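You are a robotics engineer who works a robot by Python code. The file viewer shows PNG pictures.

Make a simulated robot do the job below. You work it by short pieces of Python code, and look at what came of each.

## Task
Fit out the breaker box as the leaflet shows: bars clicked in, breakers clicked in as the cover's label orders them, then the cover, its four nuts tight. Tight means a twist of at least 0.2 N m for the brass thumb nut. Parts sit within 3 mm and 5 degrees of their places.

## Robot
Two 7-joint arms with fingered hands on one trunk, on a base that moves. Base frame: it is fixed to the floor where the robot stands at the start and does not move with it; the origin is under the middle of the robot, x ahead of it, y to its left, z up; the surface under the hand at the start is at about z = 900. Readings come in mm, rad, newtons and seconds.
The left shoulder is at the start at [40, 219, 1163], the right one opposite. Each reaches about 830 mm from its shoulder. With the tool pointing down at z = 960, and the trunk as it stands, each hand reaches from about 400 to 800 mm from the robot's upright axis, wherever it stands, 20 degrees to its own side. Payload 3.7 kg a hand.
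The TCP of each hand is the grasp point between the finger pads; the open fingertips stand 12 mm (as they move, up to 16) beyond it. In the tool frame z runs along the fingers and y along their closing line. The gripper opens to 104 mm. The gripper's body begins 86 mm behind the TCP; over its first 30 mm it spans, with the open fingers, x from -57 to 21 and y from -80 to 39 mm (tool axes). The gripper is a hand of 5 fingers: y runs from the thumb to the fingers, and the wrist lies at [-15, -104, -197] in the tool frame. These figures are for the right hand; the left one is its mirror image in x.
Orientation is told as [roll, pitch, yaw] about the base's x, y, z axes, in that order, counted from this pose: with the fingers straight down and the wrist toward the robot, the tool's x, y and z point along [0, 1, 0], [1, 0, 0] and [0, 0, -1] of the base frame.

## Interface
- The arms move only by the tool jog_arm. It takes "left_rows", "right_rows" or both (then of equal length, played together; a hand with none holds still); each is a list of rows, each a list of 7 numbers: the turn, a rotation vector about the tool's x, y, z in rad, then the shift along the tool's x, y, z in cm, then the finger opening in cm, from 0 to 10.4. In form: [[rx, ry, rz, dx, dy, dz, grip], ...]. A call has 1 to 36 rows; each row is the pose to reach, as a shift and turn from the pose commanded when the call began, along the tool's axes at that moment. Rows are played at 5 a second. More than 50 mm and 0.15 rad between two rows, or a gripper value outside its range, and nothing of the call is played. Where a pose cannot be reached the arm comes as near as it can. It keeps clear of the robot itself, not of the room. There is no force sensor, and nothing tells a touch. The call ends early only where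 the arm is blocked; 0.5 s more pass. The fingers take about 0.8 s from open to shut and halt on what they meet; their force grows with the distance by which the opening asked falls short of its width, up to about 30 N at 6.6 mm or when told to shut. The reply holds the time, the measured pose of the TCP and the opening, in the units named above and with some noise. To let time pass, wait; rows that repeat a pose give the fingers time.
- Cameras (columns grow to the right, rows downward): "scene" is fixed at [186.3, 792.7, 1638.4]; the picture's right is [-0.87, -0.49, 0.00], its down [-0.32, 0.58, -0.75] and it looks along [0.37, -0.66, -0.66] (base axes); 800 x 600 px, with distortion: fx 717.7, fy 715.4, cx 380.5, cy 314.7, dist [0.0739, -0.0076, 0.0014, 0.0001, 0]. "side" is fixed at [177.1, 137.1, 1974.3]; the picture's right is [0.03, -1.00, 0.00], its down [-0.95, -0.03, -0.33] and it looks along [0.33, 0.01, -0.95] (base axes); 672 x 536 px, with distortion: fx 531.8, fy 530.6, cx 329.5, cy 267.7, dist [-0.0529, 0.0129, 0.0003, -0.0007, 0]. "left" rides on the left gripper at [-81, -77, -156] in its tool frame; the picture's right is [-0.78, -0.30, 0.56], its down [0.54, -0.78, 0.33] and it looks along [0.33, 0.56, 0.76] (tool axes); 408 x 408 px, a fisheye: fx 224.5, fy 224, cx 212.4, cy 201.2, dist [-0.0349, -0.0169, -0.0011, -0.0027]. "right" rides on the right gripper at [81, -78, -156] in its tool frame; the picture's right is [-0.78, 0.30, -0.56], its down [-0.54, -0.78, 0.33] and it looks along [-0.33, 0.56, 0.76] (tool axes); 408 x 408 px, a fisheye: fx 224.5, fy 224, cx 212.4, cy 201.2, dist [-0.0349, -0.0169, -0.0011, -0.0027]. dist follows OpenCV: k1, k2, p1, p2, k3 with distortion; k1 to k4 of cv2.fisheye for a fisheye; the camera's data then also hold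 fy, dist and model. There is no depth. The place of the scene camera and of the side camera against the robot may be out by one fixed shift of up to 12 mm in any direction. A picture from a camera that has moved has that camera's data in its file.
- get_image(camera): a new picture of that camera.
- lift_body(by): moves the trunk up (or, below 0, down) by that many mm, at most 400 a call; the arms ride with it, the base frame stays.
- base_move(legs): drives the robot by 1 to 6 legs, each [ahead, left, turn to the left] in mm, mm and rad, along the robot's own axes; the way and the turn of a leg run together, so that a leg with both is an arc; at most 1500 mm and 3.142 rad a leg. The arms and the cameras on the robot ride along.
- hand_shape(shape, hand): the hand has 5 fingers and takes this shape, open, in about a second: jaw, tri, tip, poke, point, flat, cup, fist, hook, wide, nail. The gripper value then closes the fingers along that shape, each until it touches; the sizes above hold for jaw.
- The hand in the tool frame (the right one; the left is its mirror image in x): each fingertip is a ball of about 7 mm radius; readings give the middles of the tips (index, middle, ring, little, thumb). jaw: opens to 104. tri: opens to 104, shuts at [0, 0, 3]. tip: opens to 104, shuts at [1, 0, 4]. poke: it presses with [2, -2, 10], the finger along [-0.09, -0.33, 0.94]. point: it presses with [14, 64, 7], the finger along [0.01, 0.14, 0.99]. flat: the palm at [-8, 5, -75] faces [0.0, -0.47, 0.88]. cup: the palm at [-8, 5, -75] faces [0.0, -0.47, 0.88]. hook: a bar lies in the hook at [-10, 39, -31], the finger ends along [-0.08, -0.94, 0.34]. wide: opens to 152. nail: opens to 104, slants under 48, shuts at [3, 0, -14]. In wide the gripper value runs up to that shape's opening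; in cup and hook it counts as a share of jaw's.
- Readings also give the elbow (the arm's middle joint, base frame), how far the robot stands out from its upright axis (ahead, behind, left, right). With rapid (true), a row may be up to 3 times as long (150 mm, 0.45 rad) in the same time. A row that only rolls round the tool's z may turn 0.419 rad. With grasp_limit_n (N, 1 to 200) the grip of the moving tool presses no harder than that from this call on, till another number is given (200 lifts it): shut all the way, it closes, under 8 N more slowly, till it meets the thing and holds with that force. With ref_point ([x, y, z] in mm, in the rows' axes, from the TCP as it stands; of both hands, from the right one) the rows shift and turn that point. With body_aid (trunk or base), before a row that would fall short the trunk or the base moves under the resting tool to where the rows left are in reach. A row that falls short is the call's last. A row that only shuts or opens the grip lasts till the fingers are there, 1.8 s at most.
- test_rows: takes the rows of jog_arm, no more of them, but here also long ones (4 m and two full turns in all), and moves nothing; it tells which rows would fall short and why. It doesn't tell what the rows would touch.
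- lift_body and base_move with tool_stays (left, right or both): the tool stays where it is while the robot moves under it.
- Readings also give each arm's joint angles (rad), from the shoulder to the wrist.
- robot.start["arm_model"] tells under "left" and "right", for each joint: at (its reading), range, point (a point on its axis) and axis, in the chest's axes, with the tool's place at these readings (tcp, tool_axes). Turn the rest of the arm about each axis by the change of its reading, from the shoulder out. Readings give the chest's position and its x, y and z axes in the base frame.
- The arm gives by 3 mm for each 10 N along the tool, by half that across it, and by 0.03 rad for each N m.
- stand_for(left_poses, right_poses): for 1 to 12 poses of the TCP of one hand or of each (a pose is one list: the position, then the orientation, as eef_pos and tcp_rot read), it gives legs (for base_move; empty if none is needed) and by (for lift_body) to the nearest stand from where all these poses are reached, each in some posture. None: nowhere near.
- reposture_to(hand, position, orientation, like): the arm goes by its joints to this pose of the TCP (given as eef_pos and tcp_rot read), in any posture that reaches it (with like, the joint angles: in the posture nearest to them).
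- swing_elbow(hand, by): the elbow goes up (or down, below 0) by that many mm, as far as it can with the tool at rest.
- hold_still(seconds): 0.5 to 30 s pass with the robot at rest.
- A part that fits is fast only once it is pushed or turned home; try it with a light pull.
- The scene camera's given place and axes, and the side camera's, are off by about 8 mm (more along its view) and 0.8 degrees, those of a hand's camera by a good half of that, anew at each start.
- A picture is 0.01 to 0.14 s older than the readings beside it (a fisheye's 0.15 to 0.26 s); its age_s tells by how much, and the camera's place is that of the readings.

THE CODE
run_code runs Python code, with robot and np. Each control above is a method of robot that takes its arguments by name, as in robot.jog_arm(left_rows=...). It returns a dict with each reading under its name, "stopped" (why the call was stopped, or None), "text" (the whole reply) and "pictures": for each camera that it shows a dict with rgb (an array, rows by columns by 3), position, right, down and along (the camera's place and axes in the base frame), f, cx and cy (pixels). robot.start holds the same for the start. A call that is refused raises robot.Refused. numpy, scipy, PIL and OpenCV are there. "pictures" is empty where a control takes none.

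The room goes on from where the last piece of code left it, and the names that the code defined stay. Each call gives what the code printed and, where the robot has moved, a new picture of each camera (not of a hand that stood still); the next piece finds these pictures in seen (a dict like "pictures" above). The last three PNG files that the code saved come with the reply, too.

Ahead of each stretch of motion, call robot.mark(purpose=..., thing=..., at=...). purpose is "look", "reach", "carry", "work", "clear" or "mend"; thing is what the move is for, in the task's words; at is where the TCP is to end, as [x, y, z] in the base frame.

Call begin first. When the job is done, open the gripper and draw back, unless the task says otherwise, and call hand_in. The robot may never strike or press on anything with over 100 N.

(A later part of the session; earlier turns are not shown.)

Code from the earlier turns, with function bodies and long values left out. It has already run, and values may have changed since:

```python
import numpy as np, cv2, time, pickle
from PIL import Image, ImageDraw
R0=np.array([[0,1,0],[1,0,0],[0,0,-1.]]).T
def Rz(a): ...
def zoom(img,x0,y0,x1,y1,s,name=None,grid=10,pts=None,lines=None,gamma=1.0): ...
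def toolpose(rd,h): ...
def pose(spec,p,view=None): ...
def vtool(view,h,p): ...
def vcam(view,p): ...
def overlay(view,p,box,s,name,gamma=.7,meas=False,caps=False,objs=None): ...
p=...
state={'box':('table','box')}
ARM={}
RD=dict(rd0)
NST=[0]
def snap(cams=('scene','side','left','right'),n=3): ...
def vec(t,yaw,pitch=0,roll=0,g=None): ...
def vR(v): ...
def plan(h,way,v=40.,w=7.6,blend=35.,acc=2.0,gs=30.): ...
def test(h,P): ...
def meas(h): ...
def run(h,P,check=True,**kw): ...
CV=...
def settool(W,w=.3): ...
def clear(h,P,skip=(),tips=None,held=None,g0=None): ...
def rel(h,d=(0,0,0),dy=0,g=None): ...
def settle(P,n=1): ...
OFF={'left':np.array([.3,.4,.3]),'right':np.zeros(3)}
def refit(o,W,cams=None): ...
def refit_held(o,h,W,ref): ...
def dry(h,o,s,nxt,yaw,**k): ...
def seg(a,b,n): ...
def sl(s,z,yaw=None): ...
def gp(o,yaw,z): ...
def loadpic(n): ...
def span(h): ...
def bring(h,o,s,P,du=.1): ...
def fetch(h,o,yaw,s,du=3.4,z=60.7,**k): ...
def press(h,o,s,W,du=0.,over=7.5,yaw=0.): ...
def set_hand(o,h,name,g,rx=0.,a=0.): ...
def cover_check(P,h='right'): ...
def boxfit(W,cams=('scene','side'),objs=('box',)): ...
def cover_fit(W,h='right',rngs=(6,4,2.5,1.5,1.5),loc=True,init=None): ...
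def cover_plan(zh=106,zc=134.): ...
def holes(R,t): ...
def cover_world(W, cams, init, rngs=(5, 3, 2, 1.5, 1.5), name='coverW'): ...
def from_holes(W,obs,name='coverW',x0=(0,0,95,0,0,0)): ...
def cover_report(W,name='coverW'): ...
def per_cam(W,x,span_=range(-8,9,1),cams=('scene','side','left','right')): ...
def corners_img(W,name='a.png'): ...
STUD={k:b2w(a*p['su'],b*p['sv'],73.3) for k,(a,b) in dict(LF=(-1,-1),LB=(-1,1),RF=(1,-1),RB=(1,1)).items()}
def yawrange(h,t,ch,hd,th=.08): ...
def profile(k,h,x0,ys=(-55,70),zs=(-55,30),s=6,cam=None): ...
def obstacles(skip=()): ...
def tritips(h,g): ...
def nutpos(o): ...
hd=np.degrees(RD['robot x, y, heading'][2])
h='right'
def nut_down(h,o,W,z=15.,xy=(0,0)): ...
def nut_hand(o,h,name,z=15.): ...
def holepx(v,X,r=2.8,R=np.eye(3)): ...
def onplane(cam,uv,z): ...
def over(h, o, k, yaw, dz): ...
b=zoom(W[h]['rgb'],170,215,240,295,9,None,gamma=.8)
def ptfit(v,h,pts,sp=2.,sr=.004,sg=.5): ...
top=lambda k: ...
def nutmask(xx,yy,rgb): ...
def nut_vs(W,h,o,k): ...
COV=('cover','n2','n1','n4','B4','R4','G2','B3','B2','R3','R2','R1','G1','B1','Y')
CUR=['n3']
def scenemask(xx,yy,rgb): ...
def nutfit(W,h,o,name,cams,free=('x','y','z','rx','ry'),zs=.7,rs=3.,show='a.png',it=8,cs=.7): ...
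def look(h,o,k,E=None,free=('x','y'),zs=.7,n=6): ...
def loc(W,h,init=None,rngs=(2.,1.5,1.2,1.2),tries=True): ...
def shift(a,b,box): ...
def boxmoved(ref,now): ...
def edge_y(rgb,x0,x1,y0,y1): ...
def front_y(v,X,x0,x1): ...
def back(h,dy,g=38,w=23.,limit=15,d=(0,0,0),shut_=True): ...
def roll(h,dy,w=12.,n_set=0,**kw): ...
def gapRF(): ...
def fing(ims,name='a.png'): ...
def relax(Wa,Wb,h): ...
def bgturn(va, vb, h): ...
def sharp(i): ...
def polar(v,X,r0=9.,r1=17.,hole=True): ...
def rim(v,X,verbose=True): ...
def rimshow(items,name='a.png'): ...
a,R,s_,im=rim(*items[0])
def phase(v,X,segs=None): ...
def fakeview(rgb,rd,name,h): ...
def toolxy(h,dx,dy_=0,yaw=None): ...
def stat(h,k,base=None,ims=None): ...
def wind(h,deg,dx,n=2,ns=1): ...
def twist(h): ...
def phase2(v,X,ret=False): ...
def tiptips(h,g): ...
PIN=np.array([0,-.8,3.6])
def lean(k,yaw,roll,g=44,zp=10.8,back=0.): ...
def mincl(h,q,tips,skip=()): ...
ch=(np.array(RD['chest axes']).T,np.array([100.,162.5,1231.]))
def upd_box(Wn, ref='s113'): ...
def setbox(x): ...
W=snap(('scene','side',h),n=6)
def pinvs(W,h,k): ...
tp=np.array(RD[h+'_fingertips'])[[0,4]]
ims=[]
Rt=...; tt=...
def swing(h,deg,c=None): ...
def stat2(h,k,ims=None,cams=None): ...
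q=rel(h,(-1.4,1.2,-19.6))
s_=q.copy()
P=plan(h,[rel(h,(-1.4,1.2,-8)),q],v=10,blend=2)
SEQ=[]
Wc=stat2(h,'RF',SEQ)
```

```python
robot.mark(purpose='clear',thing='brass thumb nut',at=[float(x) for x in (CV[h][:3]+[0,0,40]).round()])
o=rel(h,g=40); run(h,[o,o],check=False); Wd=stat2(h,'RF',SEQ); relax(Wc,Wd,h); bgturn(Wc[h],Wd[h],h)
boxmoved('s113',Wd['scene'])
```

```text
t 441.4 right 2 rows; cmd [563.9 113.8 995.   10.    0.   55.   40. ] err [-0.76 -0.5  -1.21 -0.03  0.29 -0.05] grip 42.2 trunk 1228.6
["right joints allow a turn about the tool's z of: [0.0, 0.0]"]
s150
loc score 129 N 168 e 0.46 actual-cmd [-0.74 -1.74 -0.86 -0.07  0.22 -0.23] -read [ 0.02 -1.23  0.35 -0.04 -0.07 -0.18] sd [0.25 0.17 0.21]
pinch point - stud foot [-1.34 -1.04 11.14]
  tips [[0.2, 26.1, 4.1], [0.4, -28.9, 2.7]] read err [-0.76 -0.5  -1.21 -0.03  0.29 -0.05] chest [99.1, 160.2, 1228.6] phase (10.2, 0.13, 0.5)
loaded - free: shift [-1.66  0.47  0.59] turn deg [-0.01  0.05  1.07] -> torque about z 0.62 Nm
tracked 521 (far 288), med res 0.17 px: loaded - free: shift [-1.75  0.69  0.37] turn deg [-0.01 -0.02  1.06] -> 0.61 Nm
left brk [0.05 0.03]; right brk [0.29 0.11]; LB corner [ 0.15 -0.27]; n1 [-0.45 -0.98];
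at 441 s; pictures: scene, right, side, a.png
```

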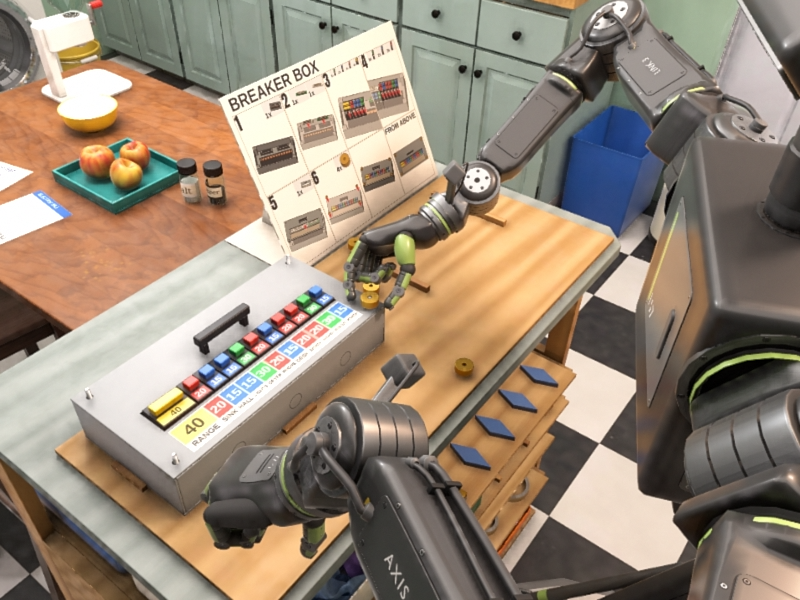

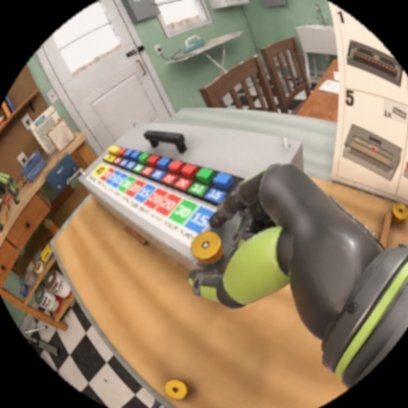

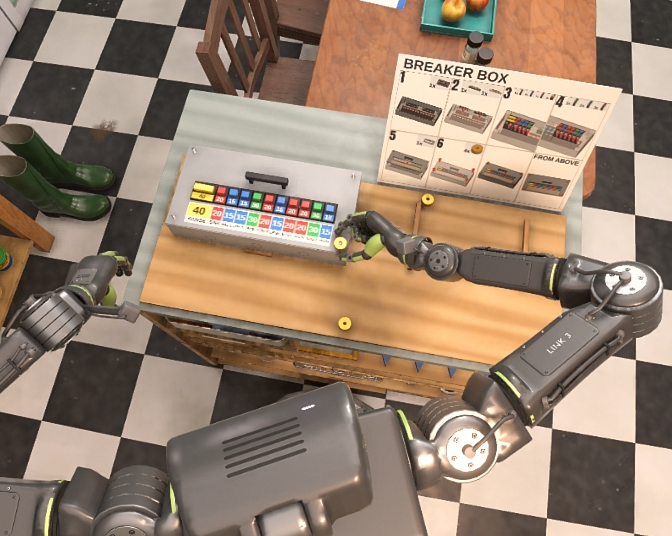

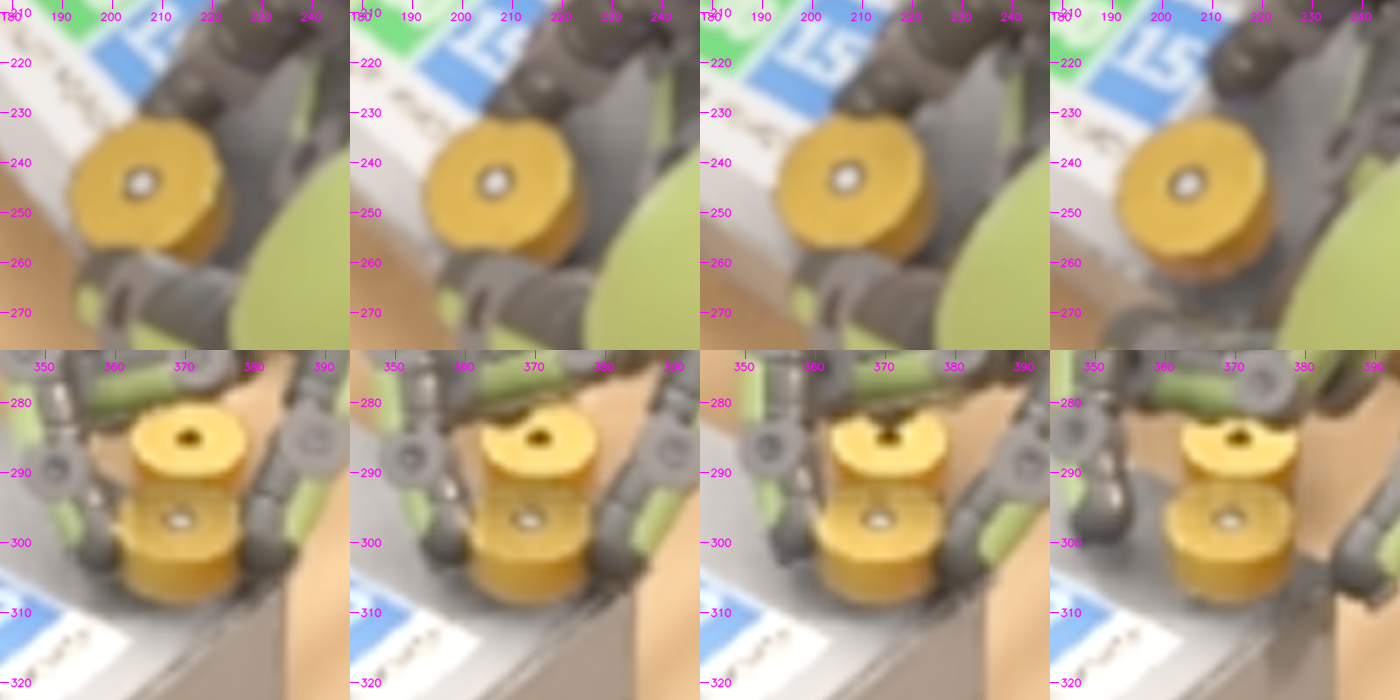

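```python
DONE={'RF':0.61}
for yaw in(-21.5,8.5,23,38.5,53,68.5):
    q=vec(nutpos('n4')+[0,0,14],yaw,0,0,36); q2=q.copy(); q2[6]=20; print(yaw,end=' '); clear('right',[q,q2],skip=('n4',),tips=tiptips('right',36),g0=36)
print(yawrange('right',STUD['RB']+[0,0,15],ch,hd))
for yaw in range(-110,131,20):
    q=vec(STUD['RB']+[0,0,14.5],yaw,0,0,40); print(yaw,mincl('right',q,tiptips('right',40)),end='; ')
```

```text
-21.5 clear(2 rows): thumb3-rail -1.7@0, idx2-leaflet 0.0@0, idx3-leaflet 0.3@0, idx3-board 2.6@0, idx1-leaflet 6.0@0, mid1-leaflet 9.1@0, mid2-leaflet 10.6@0, thumb2-rail 13.7@0
8.5 clear(2 rows): idx2-leaflet 1.4@0, idx3-leaflet 1.7@0, idx3-board 2.6@0, thumb3-board 2.8@0, ring1-leaflet 4.8@0, mid1-leaflet 4.8@0, ring2-leaflet 6.3@0, mid2-leaflet 6.3@0, idx1-leaflet 8.9@0, lit1-leaflet 11.6@0
23 clear(2 rows): idx3-board 2.6@0, ring1-leaflet 2.7@0, thumb3-board 2.8@0, ring2-leaflet 4.2@0, idx2-leaflet 5.1@0, lit1-leaflet 5.2@0, idx3-leaflet 5.4@0, lit2-leaflet 6.7@0, mid1-leaflet 7.0@0, mid2-leaflet 8.5@0
38.5 clear(2 rows): lit1-leaflet 1.3@0, idx3-board 2.6@0, lit2-leaflet 2.8@0, thumb3-board 2.8@0, ring1-leaflet 3.5@0, ring2-leaflet 5.0@0, idx2-leaflet 11.0@0, idx3-leaflet 11.2@0, mid1-leaflet 12.1@0, mid2-leaflet 13.6@0
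53 clear(2 rows): lit1-leaflet 0.6@0, lit2-leaflet 2.1@0, idx3-board 2.6@0, thumb3-board 2.8@0, ring1-leaflet 7.0@0, ring2-leaflet 8.5@0, idx3-rail 9.9@1, lit3-leaflet 11.2@0, palm-leaflet 13.7@0
68.5 clear(2 rows): idx3-board 2.6@0, thumb3-board 2.8@0, idx3-rail 3.0@1, lit1-leaflet 3.1@0, lit2-leaflet 4.6@0, lit3-leaflet 9.8@0, idx2-rail 11.4@1, ring1-leaflet 13.4@0, palm-leaflet 14.0@0, ring2-leaflet 14.9@0
-100:0.2 -90:0.3 -80:0.3 -70:0.4 -60:0.4 -50:0.5 -40:0.5 -30:0.6 -20:0.7 -10:0.7 0:0.8 10:0.8 20:0.9 30:0.9 40:1.0 50:1.0 60:1.1 70:1.0 80:0.9 90:0.8 100:0.5 110:0.3 120:0.1
-110 (np.float64(25.200000000000045), 'thumb2-cover'); -90 (np.float64(25.200000000000045), 'thumb2-cover'); -70 (np.float64(25.200000000000045), 'thumb2-cover'); -50 (np.float64(25.200000000000045), 'thumb2-cover'); -30 (np.float64(25.200000000000045), 'thumb2-cover'); -10 (np.float64(25.200000000000045), 'thumb2-cover'); 10 (np.float64(25.200000000000045), 'thumb2-cover'); 30 (np.float64(25.36207518683763), 'thumb2-box'); 50 (np.float64(16.530666046773035), 'idx3-cover'); 70 (np.float64(16.52800000000002), 'idx3-cover'); 90 (np.float64(16.52800000000002), 'idx3-cover'); 110 (np.float64(16.52800000000002), 'idx3-cover'); 130 (np.float64(16.52800000000002), 'idx3-cover');
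at 441 s; pictures: none, as the robot has not moved
```

```python
c=CV[h].copy(); OFF[h]=np.array([.3,.3,-.5]); t=nutpos('n4')+[0,0,14]-OFF[h]
way=[vec(c[:3]+[0,-2,30],10,0,50,40),vec([625,20,1022],9,0,15,36),vec([t[0]-6,t[1],985],8.5,0,0,35),vec(t+[-1,0,17],8.5,0,0,35)]
P=settle(plan(h,way,blend=[12,50,20],w=8.2,v=36),2); P[:,6]=np.where(np.arange(len(P))<3,40,35)
clear(h,P,tips=tiptips(h,40),g0=40); print(test(h,P))
robot.mark(purpose='reach',thing='brass thumb nut',at=[float(x) for x in t.round()])
CUR[0]=''
run(h,P); print(RD[h+'_fingertips'],RD[h+'_joint angles'],RD[h+'_elbow'])
W=snap(('scene','side',h),n=5); settool(W); COV=COV+('n3','box'); E=loc(W,h)
Rt,tt=vtool(W[h],h,p); print(Rt.T@(nutpos('n4')-tt))
a=overlay(W[h],p,(150,180,270,300),6,None); b=zoom(W['scene']['rgb'],320,190,400,270,9,None,gamma=.7); Image.fromarray(np.hstack([a,b])).save('a.png')
```

```text
clear(14 rows): idx3-n3 9.0@0, idx3-n4 9.2@11, thumb3-n3 9.2@0, idx2-leaflet 10.3@11, idx3-leaflet 10.6@11, thumb3-n4 12.0@11, ring1-leaflet 13.4@11, mid1-leaflet 13.5@11, ring2-leaflet 14.9@11, mid2-leaflet 15.0@11
right hand would fall short: row 2, 3, 4, 5, 6, 7, 8, 9, 10, 11, 12, 13, 14 (row 2: joint 3, 5 at its end (1 is at the shoulder); short by 15.0 mm and 0.07 rad; another posture of the arm reaches the last pose; with body_aid the robot looks for a place from which the rows are in reach)
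NOT RUN: right hand would fall short: row 2, 3, 4, 5, 6, 7, 8, 9, 10, 11, 12, 13, 14 (row 2: joint 3, 5 at its end (1 is at the shoulder); short by 15.0 mm and 0.07 rad; another posture of the arm reaches the last pose; with body_aid the robot looks for a place from which the rows are in reach)
Traceback (most recent call last):
  File "code237", line 7, in <module>
    run(h,P); print(RD[h+'_fingertips'],RD[h+'_joint angles'],RD[h+'_elbow'])
    ~~~^^^^^
RuntimeError: reach
at 441 s; pictures: scene, side
```

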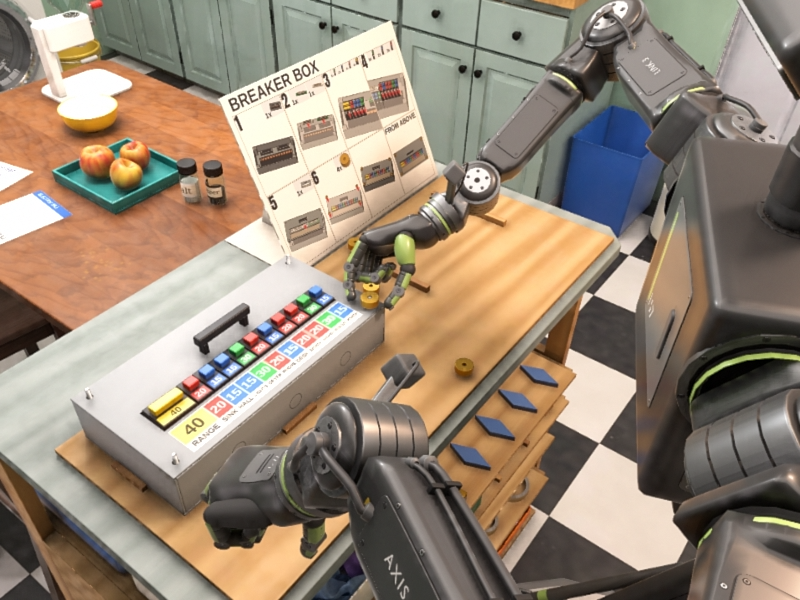

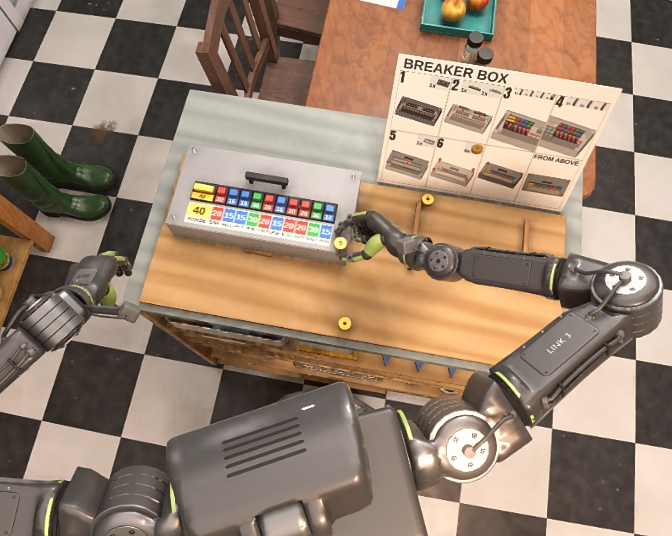

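```python
print(RD[h+'_joint angles'],ARM[h]['rng'].round(2).tolist())
for y1,r1,y2,r2,p2 in[(18,54,35,25,[610,70,1025]),(22,55,45,30,[600,80,1025]),(14,55,20,35,[640,70,1025]),(18,52,25,20,[590,100,1025]),(10,55,10,45,[650,90,1025]),(22,55,50,20,[640,40,1025])]:
    way=[vec(c[:3]+[0,-1,26],y1,0,r1,40),vec(p2,y2,0,r2,36),vec([t[0]-8,t[1],990],10,0,0,35),vec(t+[-1,0,17],8.5,0,0,35)]
    P=settle(plan(h,way,blend=[10,50,20],w=8.2,v=36),2); print(y1,r1,y2,r2,len(P),test(h,P)[:160])
```

```text
[1.908, 1.201, -2.478, 2.14, 2.503, 0.188, 0.101] [[-1.15, 2.97], [-0.4, 2.57], [-2.57, 2.57], [0.03, 2.51], [-2.86, 2.86], [-2.01, 2.01], [-3.0, 3.0]]
18 54 35 25 15 every row is in reach
22 55 45 30 16 every row is in reach
14 55 20 35 13 every row is in reach
18 52 25 20 16 every row is in reach
10 55 10 45 14 right hand would fall short: row 4, 5, 6, 7, 8, 9, 10, 11, 12, 13, 14 (row 4: joint 3, 5 at its end (1 is at the shoulder); short by 33.0 mm and 0.105 rad; anot
22 55 50 20 17 every row is in reach
at 441 s; pictures: scene, side
```

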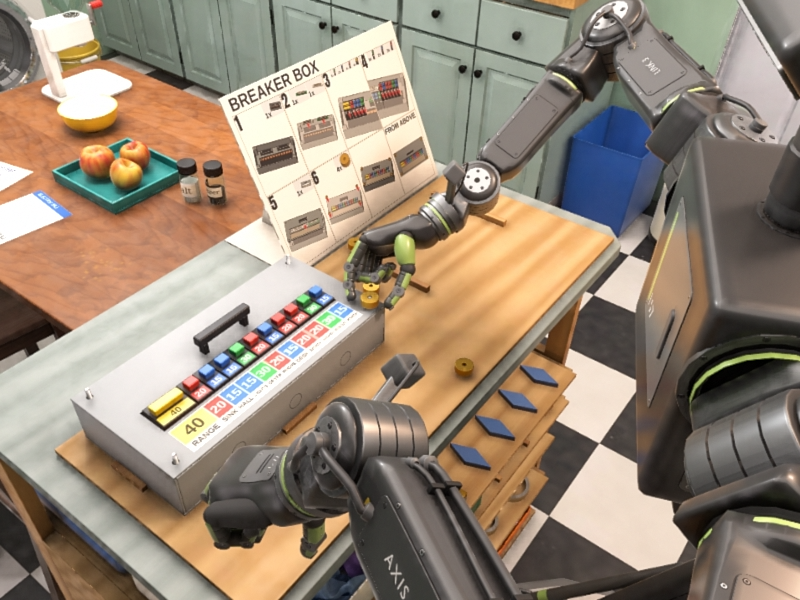

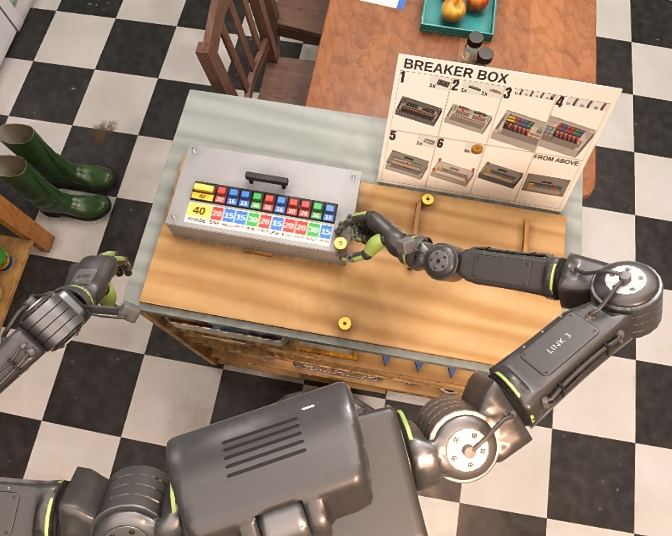

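```python
way=[vec(c[:3]+[0,-1,26],18,0,54,40),vec([610,70,1025],32,0,25,36),vec([t[0]-8,t[1],990],10,0,0,35),vec(t+[-1,0,17],8.5,0,0,35)]
P=settle(plan(h,way,blend=[10,50,20],w=8.2,v=36),2); P[:,6]=np.where(np.arange(len(P))<3,40,35)
clear(h,P,tips=tiptips(h,40),g0=40)
robot.mark(purpose='reach',thing='brass thumb nut',at=[float(x) for x in t.round()])
CUR[0]=''
run(h,P); print(RD[h+'_fingertips'],RD[h+'_joint angles'],RD[h+'_elbow'])
W=snap(('scene','side',h),n=5); settool(W); COV=COV+('n3','box'); E=loc(W,h)
Rt,tt=vtool(W[h],h,p); print(Rt.T@(nutpos('n4')-tt))
a=overlay(W[h],p,(150,180,270,300),6,None); b=zoom(W['scene']['rgb'],320,190,400,270,9,None,gamma=.7); Image.fromarray(np.hstack([a,b])).save('a.png')
```

```text
clear(15 rows): idx3-n3 7.8@0, thumb3-n3 8.3@0, idx3-n4 9.2@12, idx2-leaflet 10.3@12, idx3-leaflet 10.6@12, thumb3-n4 12.0@12, ring1-leaflet 13.4@12, mid1-leaflet 13.5@12, ring2-leaflet 14.9@12, mid2-leaflet 15.0@12
t 444.6 right 15 rows; cmd [698.8 -76.6 939.1   8.5   0.    0.   35. ] err [-0.95  0.16 -1.05  0.04  0.29  0.06] grip 35.0 trunk 1229.0
["right joints allow a turn about the tool's z of: [2.967, -0.349]"]
[[-0.1, 24.0, 4.1], [-9.2, -3.8, -46.8], [-25.2, -6.4, -54.9], [-36.9, -7.7, -61.9], [0.1, -26.1, 2.7]] [1.794, 1.173, -2.164, 1.752, 1.016, -0.721, 0.993] [394.6, -286.7, 1246.0]
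s151
loc score 131 N 155 e 0.35 actual-cmd [-1.43  1.35  1.13 -0.12  0.44 -0.03] -read [-0.48  1.19  2.17 -0.16  0.16 -0.09] sd [0.17 0.1  0.25]
[-1.42  2.8  32.61]
at 445 s; pictures: scene, right, side, a.png
```

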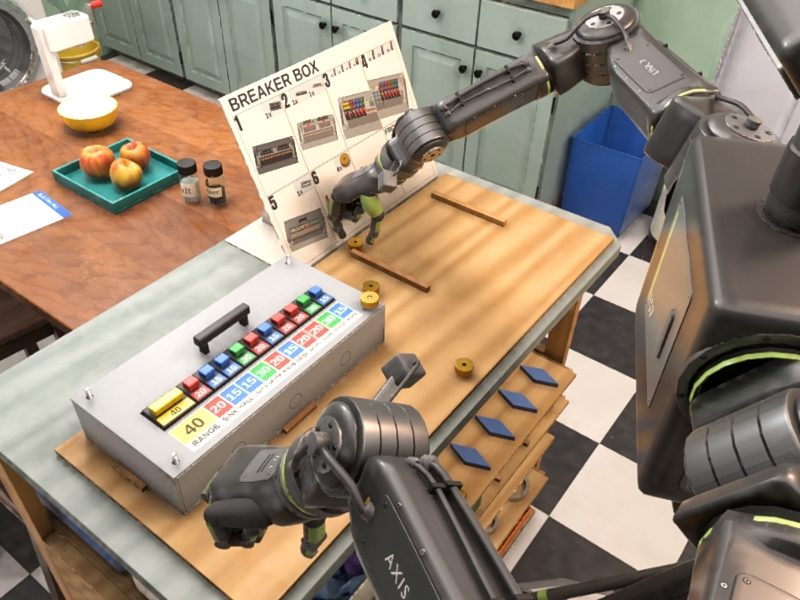

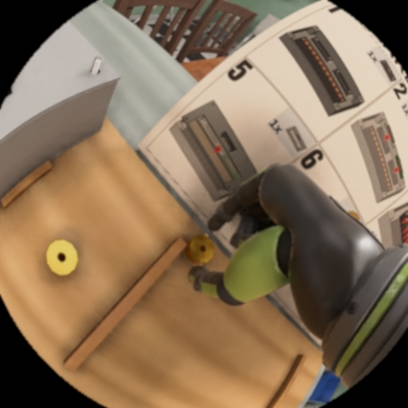

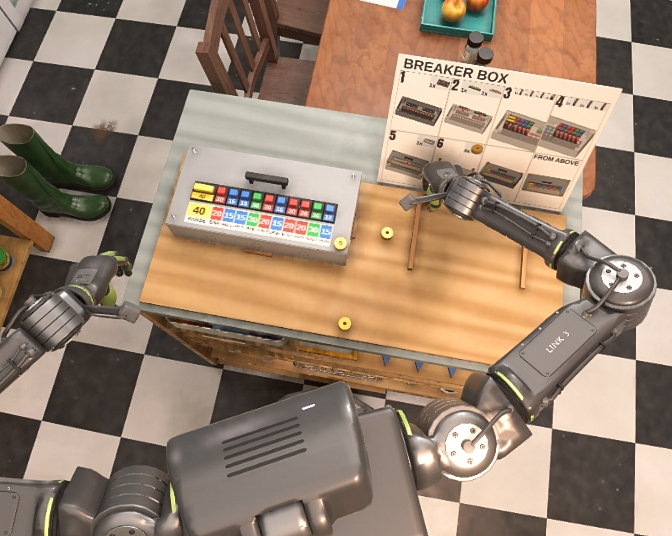

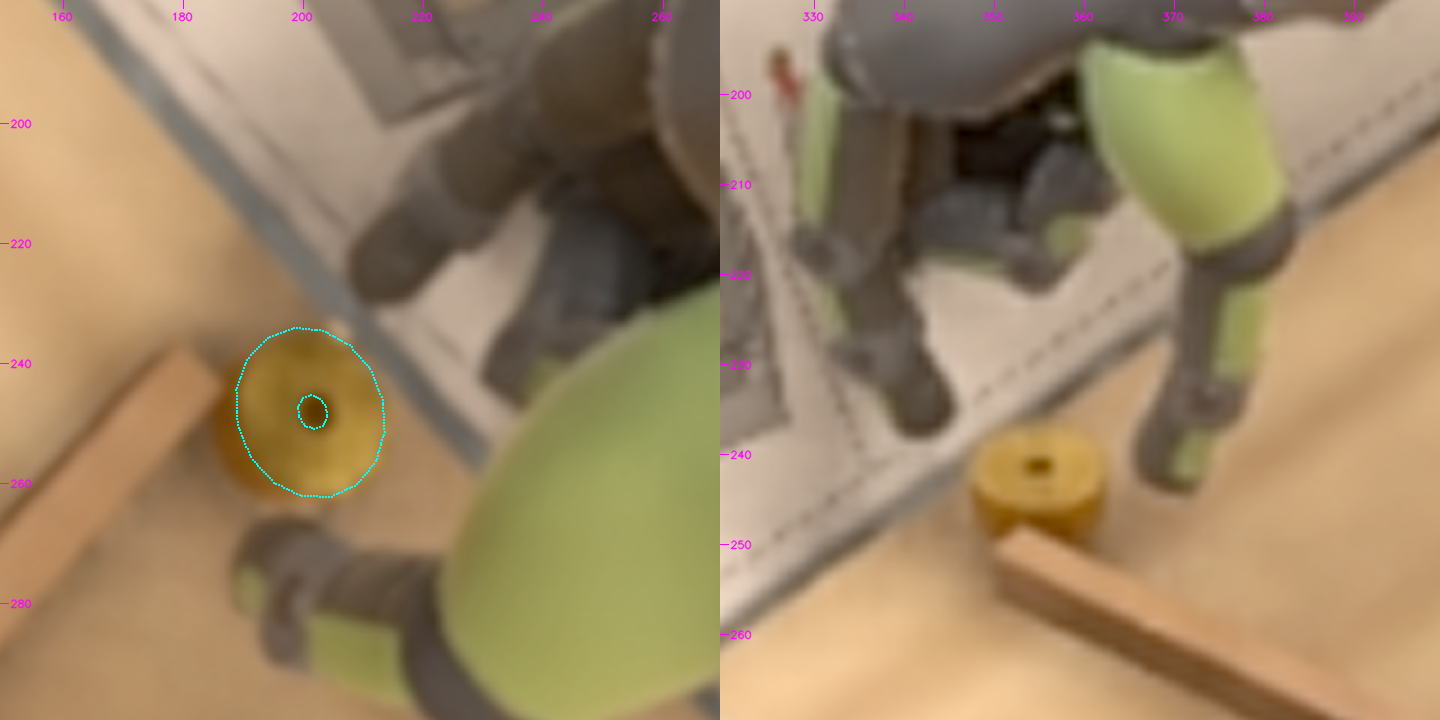

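```python
def nut_in_tool(W,h,X,wz=.6):
    v=W[h]; Rt,tt=vtool(v,h,p); cam=vcam(v,p); c=holepx(v,X+[0,0,15.1]); zr=toolpose(v['rd'],h)[1][2]
    Xt=onplane(cam,c,X[2]+15.1+(1-wz)*(tt[2]-zr-.5)); x=Rt.T@(Xt-[0,0,15.1]-tt); print('nut in tool',x.round(2),'model',(Rt.T@(X-tt)).round(2)); return x,Rt
def nut_pick(h,o,W,z=14.3,limit=12):
    x,Rt=nut_in_tool(W,h,nutpos(o)); d=Rt@(x-[0,-.5,z]); assert np.linalg.norm(d[:2])<6 and abs(d[2])<25
    q=rel(h,d); q1=rel(h,[d[0],d[1],d[2]*.35]); s_=q.copy(); s_[6]=0
    run(h,np.vstack([plan(h,[q1,q],v=9,blend=2),q,s_,s_]),check=False,grasp_limit_n=limit); print(RD[h+'_fingertips'],twist(h))
    W=snap(('scene',h),n=5); settool(W); CUR[0]=o; loc(W,h); x,Rt=nut_in_tool(W,h,nutpos(o)); n=o+'H0'
    nut_hand(o,h,n); p[n+'.x'],p[n+'.y'],p[n+'.z']=(R0.T@Rz(-np.pi/2)).T@x
    for v in W.values(): v['state']=dict(state)
    c=np.round(vcam(W['scene'],p).proj(nutpos(o)+[0,0,12])).astype(int)
    a=overlay(W[h],p,(175,212,245,282),9,None); b=zoom(W['scene']['rgb'],c[0]-26,c[1]-26,c[0]+26,c[1]+26,12,None,gamma=.7); Image.fromarray(np.hstack([a[:624],b])).save('a.png')
    return W
W=nut_pick(h,'n4',W)
```

```text
nut in tool [-1.43  2.7  31.94] model [-1.42  2.8  32.61]
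t 447.2 right 8 rows; cmd [702.1 -77.5 921.5   8.5   0.    0.    0. ] err [-0.29 -1.26  0.52  0.15  0.06 -0.23] grip 19.5 trunk 1229.1
["right joints allow a turn about the tool's z of: [2.793, -0.175]"]
[[-0.4, 20.7, 5.2], [-7.8, -4.0, -47.1], [-25.2, -6.4, -54.9], [-36.9, -7.7, -61.9], [0.0, -17.4, 4.3]] (-0.6, 38.1)
s152
loc score 62 N 68 e 0.26 actual-cmd [-0.97 -0.54 -3.5  -0.22  0.18 -0.21] -read [-0.68  0.72 -4.02 -0.38  0.12  0.02] sd [0.3  0.17 0.77]
nut in tool [ 2.65  1.   12.13] model [ 1.98 -0.67 10.33]
at 447 s; pictures: scene, right, side, a.png
```

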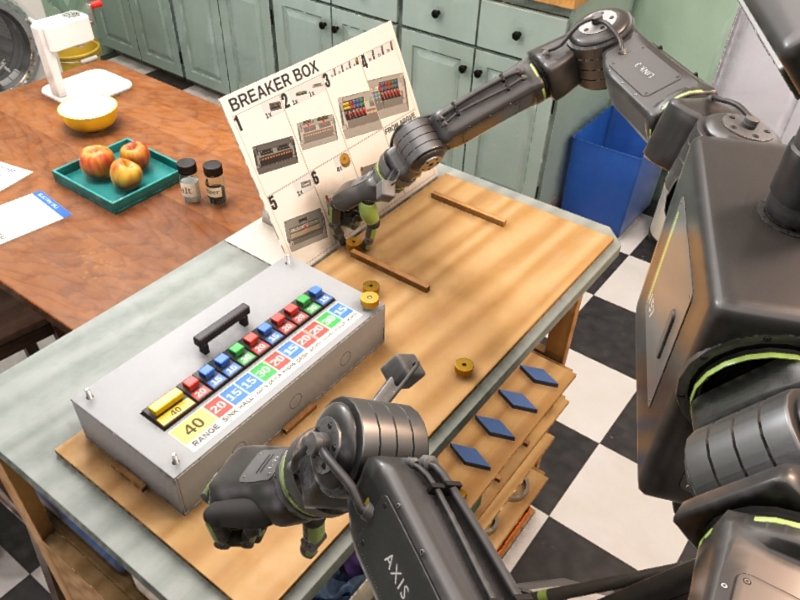

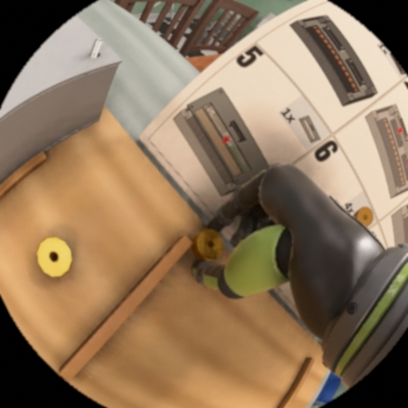

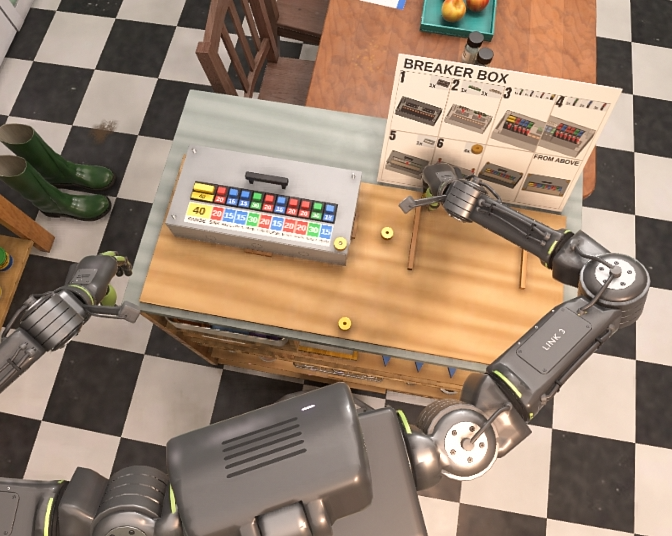

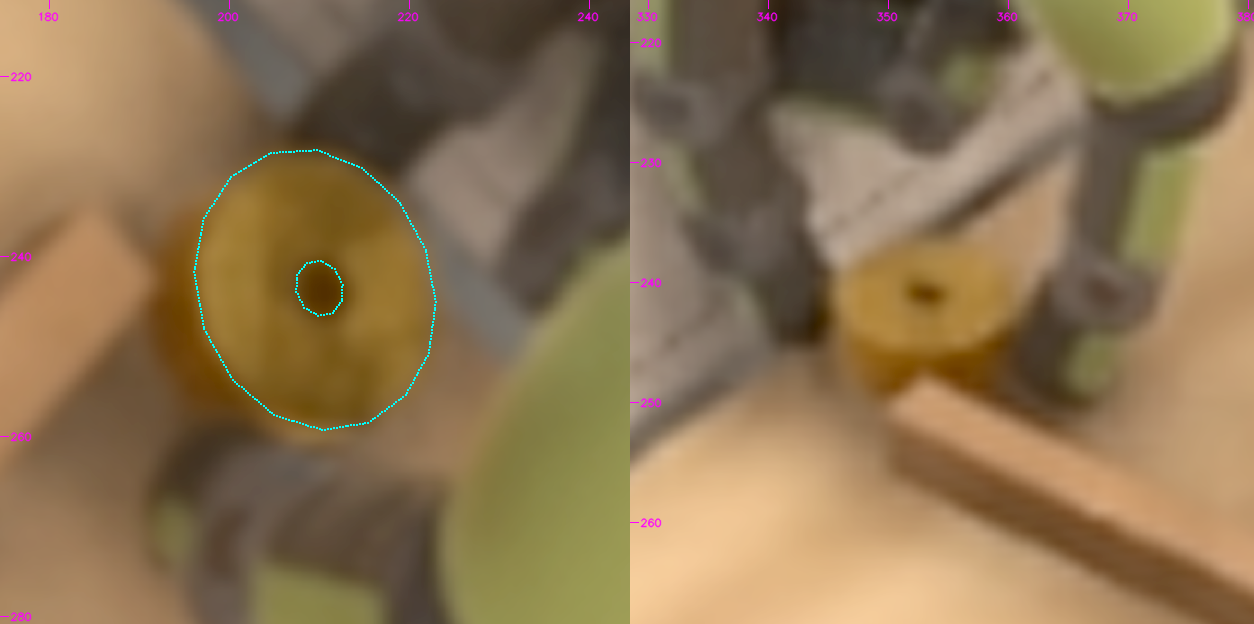

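```python
p['n4H0.x'],p['n4H0.y'],p['n4H0.z']=(R0.T@Rz(-np.pi/2)).T@np.array([1.4,2.1,14.4])
def nut_carry(h,o,k,yaw,via,dz=16):
    c=CV[h].copy(); L=np.array([c,rel(h,(0,0,3)),rel(h,(0,0,10)),rel(h,(0,0,20))])
    qh=over(h,o,k,yaw,dz); CV[h]=L[-1].copy()
    P=settle(plan(h,list(via)+[vec([qh[0],qh[1],1038],yaw),qh],v=30,w=8.2,blend=[20]*len(via)+[8]),2); CV[h]=c
    clear(h,np.vstack([L,P]),held=o); t=test(h,np.vstack([L,P])); print(t); assert 'every row' in t
    robot.mark(purpose='carry',thing='brass thumb nut',at=[float(x) for x in (STUD[k]+[0,0,18]).round()])
    run(h,L,check=False); print(twist(h),RD[h+'_fingertips']); 
    return P
OFF[h]=np.array([-.5,.3,0.])
P=nut_carry(h,'n4','RB',105,[vec([692,-70,985],20),vec([700,40,1040],75)])
W=snap(('scene',h),n=5); settool(W)
c=np.round(vcam(W['scene'],p).proj(nutpos('n4')+[0,0,28])).astype(int)
a=overlay(W[h],p,(175,212,245,282),9,None); b=zoom(W['scene']['rgb'],c[0]-26,c[1]-26,c[0]+26,c[1]+26,12,None,gamma=.7); Image.fromarray(np.hstack([a[:624],b])).save('a.png')
```

```text
clear(21 rows): HELD-board -0.6@0, thumb3-board 1.3@0, idx3-board 1.4@0, HELD-rail 2.0@0, ring1-leaflet 2.3@0, idx2-leaflet 2.3@0, idx3-leaflet 2.6@0, mid1-leaflet 3.0@0, ring2-leaflet 3.8@0, mid2-leaflet 4.5@0
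every row is in reach
t 448.5 right 4 rows; cmd [702.1 -77.5 941.5   8.5   0.    0.    0. ] err [-0.29 -0.56 -2.08  0.04 -0.11 -0.11] grip 19.4 trunk 1229.0
["right joints allow a turn about the tool's z of: [2.793, -0.349]"]
(0.5, 34.9) [[0.4, 19.3, 4.0], [-7.9, -4.1, -55.6], [-24.8, -6.1, -63.3], [-36.7, -7.4, -68.8], [0.1, -15.6, 2.7]]
s153
at 449 s; pictures: scene, right, side, a.png
```

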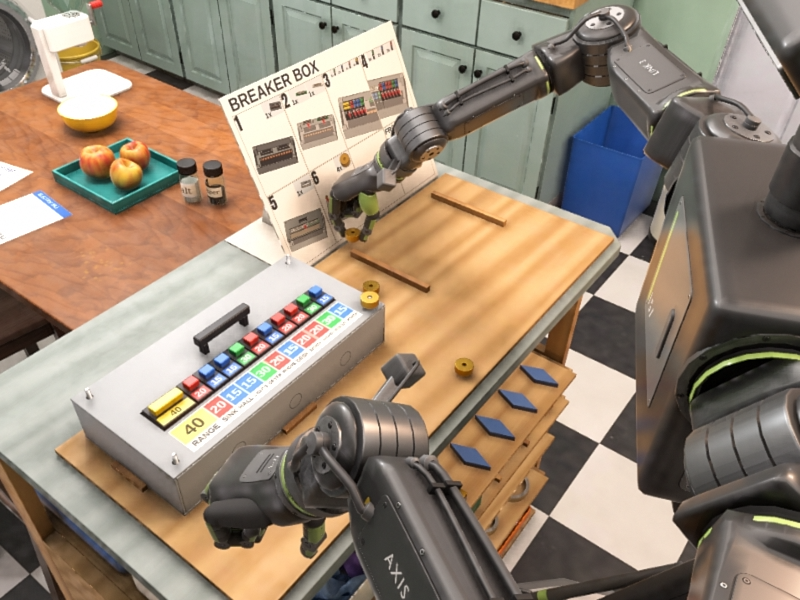

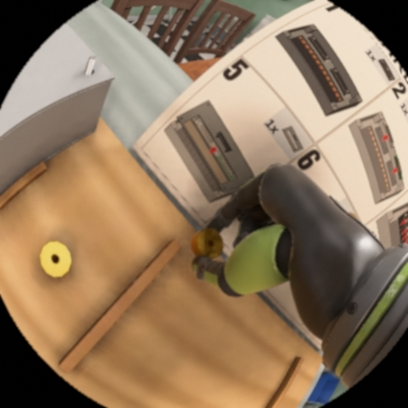

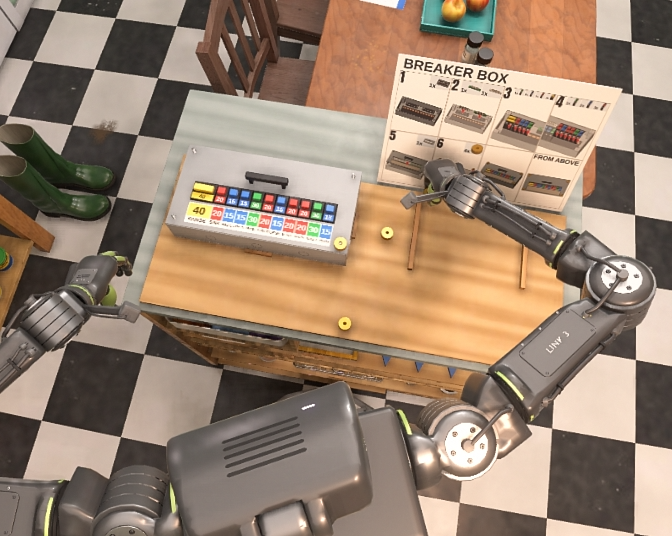

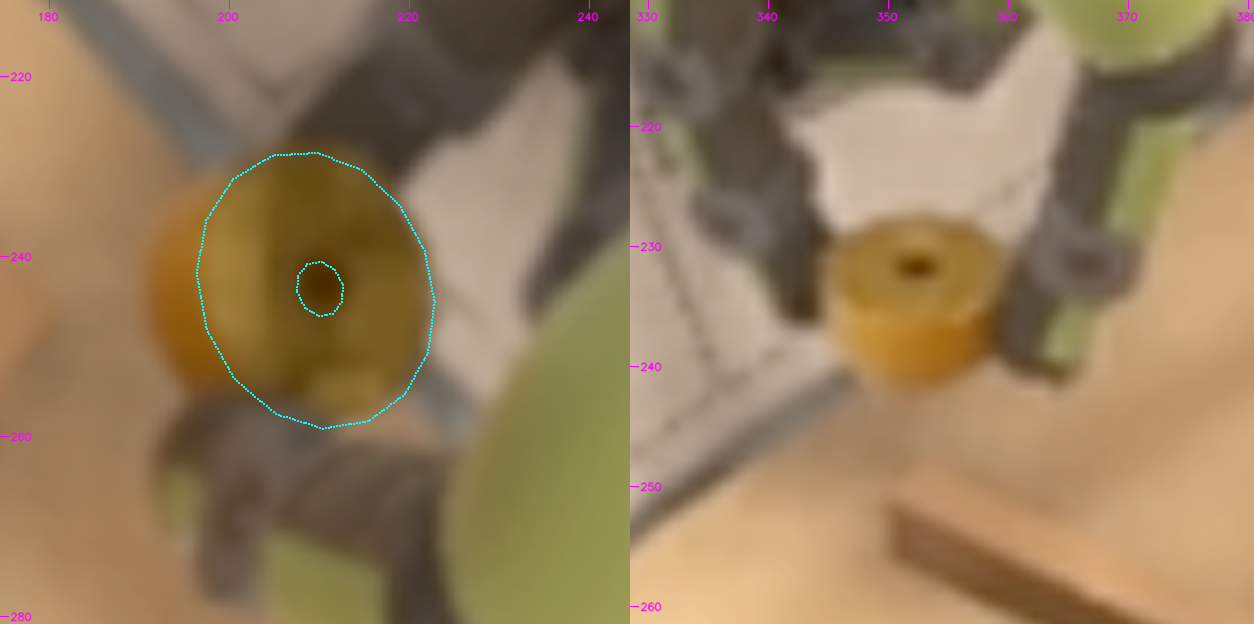

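```python
run(h,P); print(twist(h),RD[h+'_fingertips'],RD[h+'_joint angles'],RD[h+'_elbow'])
def look(h,o,k,free=('x','y'),zs=.7,n=6,cams=None):
    W=snap(('scene',h,'side'),n=n); settool(W); E=loc(W,h)
    nutfit(W,h,o,o+'H%d'%NST[0],(h,),free=free,zs=zs,show='b.png'); d,R=nut_vs(W,h,o,k)
    v=W[h]; c=vcam(v,p).proj(pose(state[o],p,v)[1]+[0,0,8]); x,y=np.round(c).astype(int)
    a=overlay(v,p,(x-35,y-35,x+35,y+35),9,None)
    c=vcam(W['scene'],p).proj(STUD[k]+[0,0,22]); x,y=np.round(c).astype(int)
    b=overlay(W['scene'],p,(x-21,y-21,x+21,y+21),15,None)
    c=vcam(W['side'],p).proj(STUD[k]+[0,0,22]); x,y=np.round(c).astype(int); b2=overlay(W['side'],p,(x-15,y-15,x+15,y+15),21,None)
    Image.fromarray(np.hstack([a,b,b2])).save('a.png')
    return W,E,d
W,E,d=look(h,'n4','RB')
```

```text
t 452.3 right 17 rows; cmd [ 721.7   88.5 1026.   105.     0.     0.     0. ] err [-0.75  0.45 -0.55 -0.26  0.    0.17] grip 19.4 trunk 1234.8
["right joints allow a turn about the tool's z of: [3.84, -0.349]"]
(0.5, 34.9) [[0.4, 19.3, 4.0], [-7.6, -2.2, -58.9], [-25.3, -3.6, -65.3], [-36.4, -5.3, -72.2], [0.1, -15.6, 2.7]] [1.611, 0.595, -1.712, 0.857, 2.313, -1.372, -1.415] [492.3, -130.8, 1241.3]
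s154
loc score 243 N 302 e 0.41 actual-cmd [-0.13  0.13  1.51 -0.17  0.15  0.27] -read [ 0.61 -0.32  2.06  0.09  0.15  0.1 ] sd [0.18 0.14 0.27]
pfit it 3 last 0.03 [('right', 788, 6.8)] x=-1.39(0.09) y=2.83(0.11)
n4 base - stud top [ 0.14  0.49 17.51] tilt [0.2 0.2]
at 452 s; pictures: scene, right, side, b.png, a.png
```

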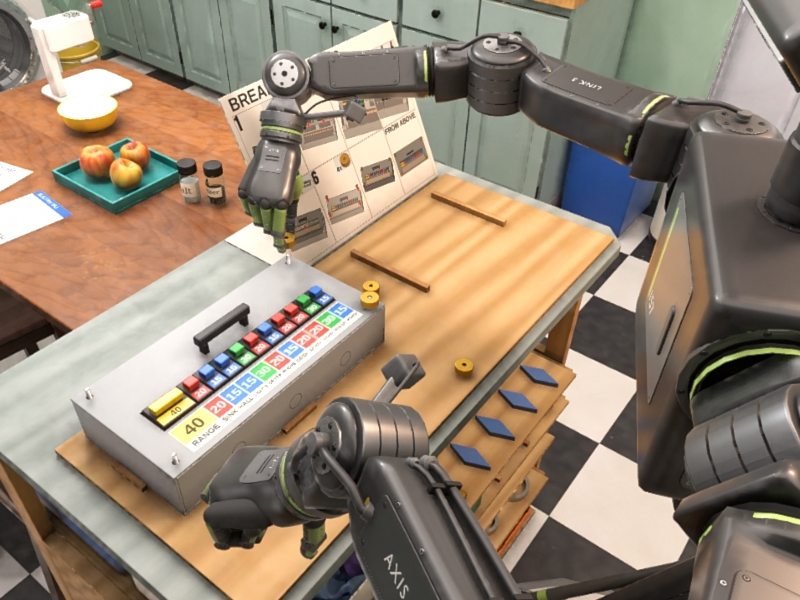

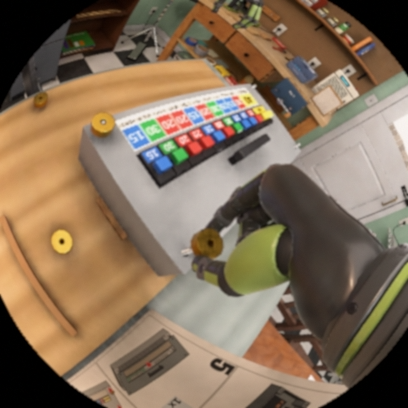

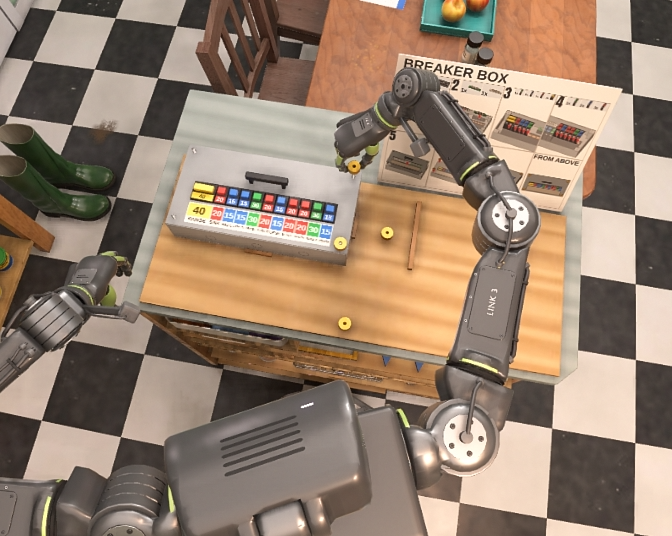

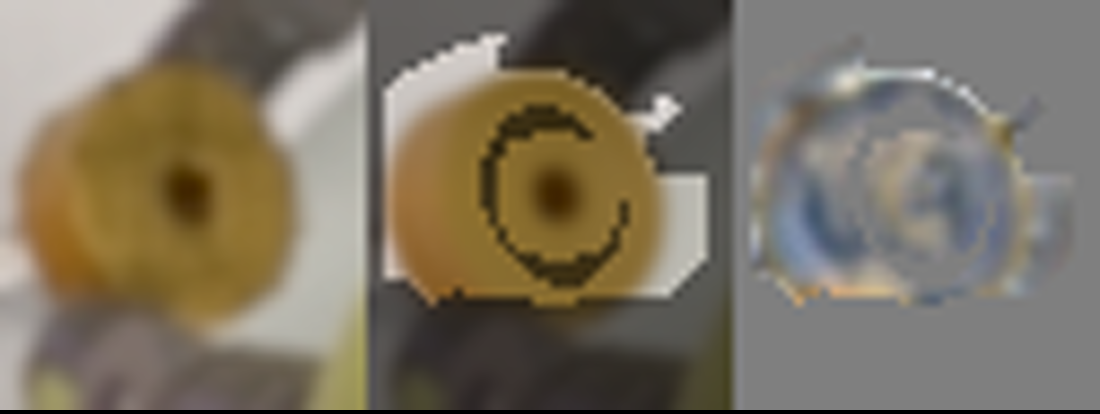

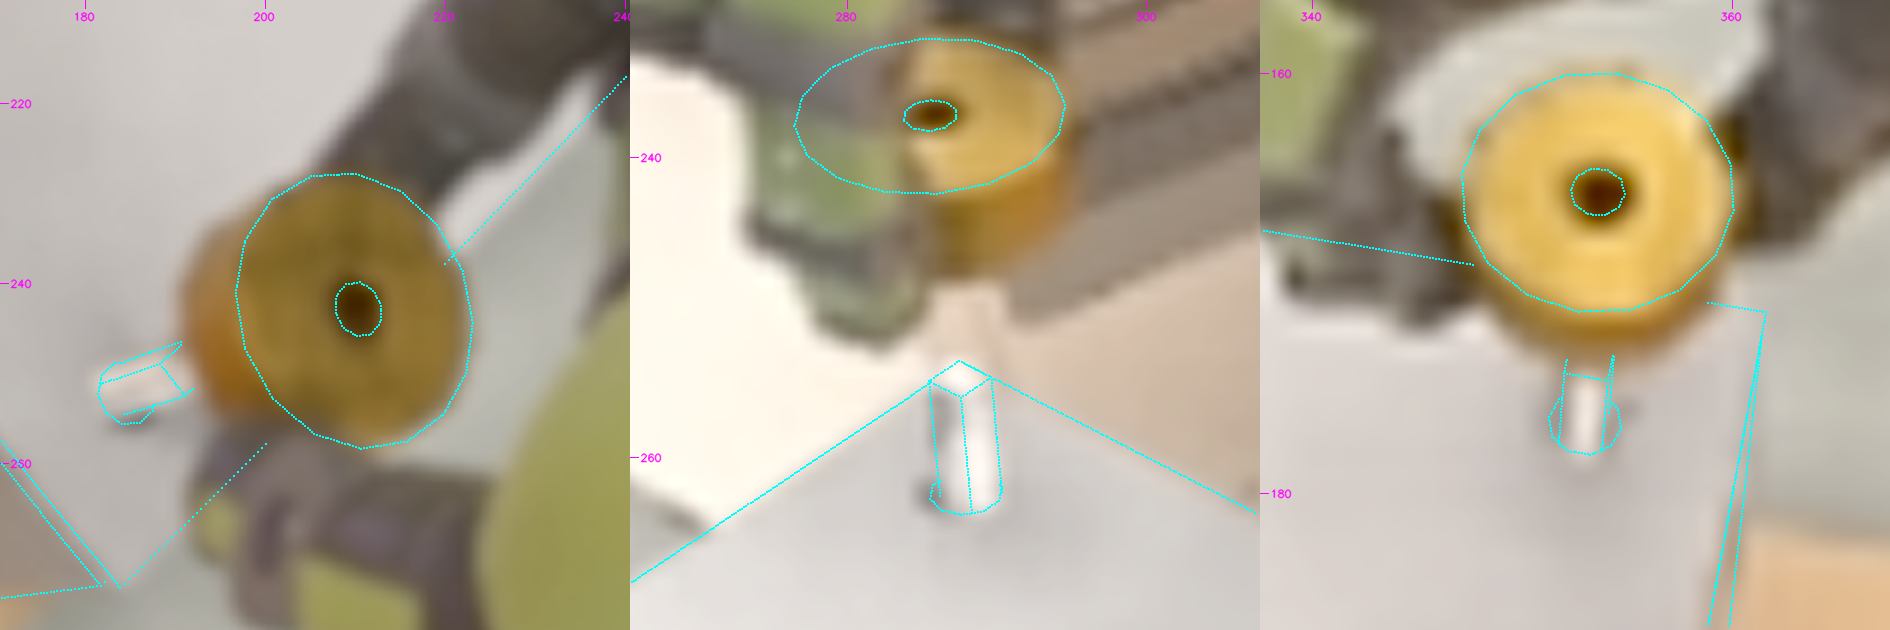

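```python
q1=rel(h,[0,-.3,-14.]); q=rel(h,[0,-.3,-21.])
P=np.vstack([plan(h,[q1],v=8),rel(h,[0,-.3,-16.5]),rel(h,[0,-.3,-19.]),q,q])
run(h,P,check=False); print(twist(h),RD[h+'_fingertips'])
W,E,d=look(h,'n4','RB')
```

```text
t 454.0 right 8 rows; cmd [ 721.7   88.2 1005.   105.     0.     0.     0. ] err [-0.75 -0.05 -0.25 -0.26  0.11  0.29] grip 19.7 trunk 1234.8
["right joints allow a turn about the tool's z of: [1.047, -0.349]"]
(0.5, 34.9) [[0.4, 19.3, 4.0], [-7.6, -2.2, -58.9], [-25.3, -3.6, -65.3], [-36.4, -5.3, -72.2], [0.1, -15.6, 2.7]]
s155
loc score 246 N 326 e 0.50 actual-cmd [ 0.75  0.04  1.49 -0.25  0.25  0.28] -read [ 1.5   0.09  1.73  0.02  0.14 -0.01] sd [0.15 0.13 0.24]
pfit it 3 last 0.01 [('right', 687, 7.0)] x=-1.49(0.12) y=3.12(0.14)
n4 base - stud top [ 0.86  0.34 -3.52] tilt [0.2 0.3]
at 454 s; pictures: scene, right, side, b.png, a.png
```

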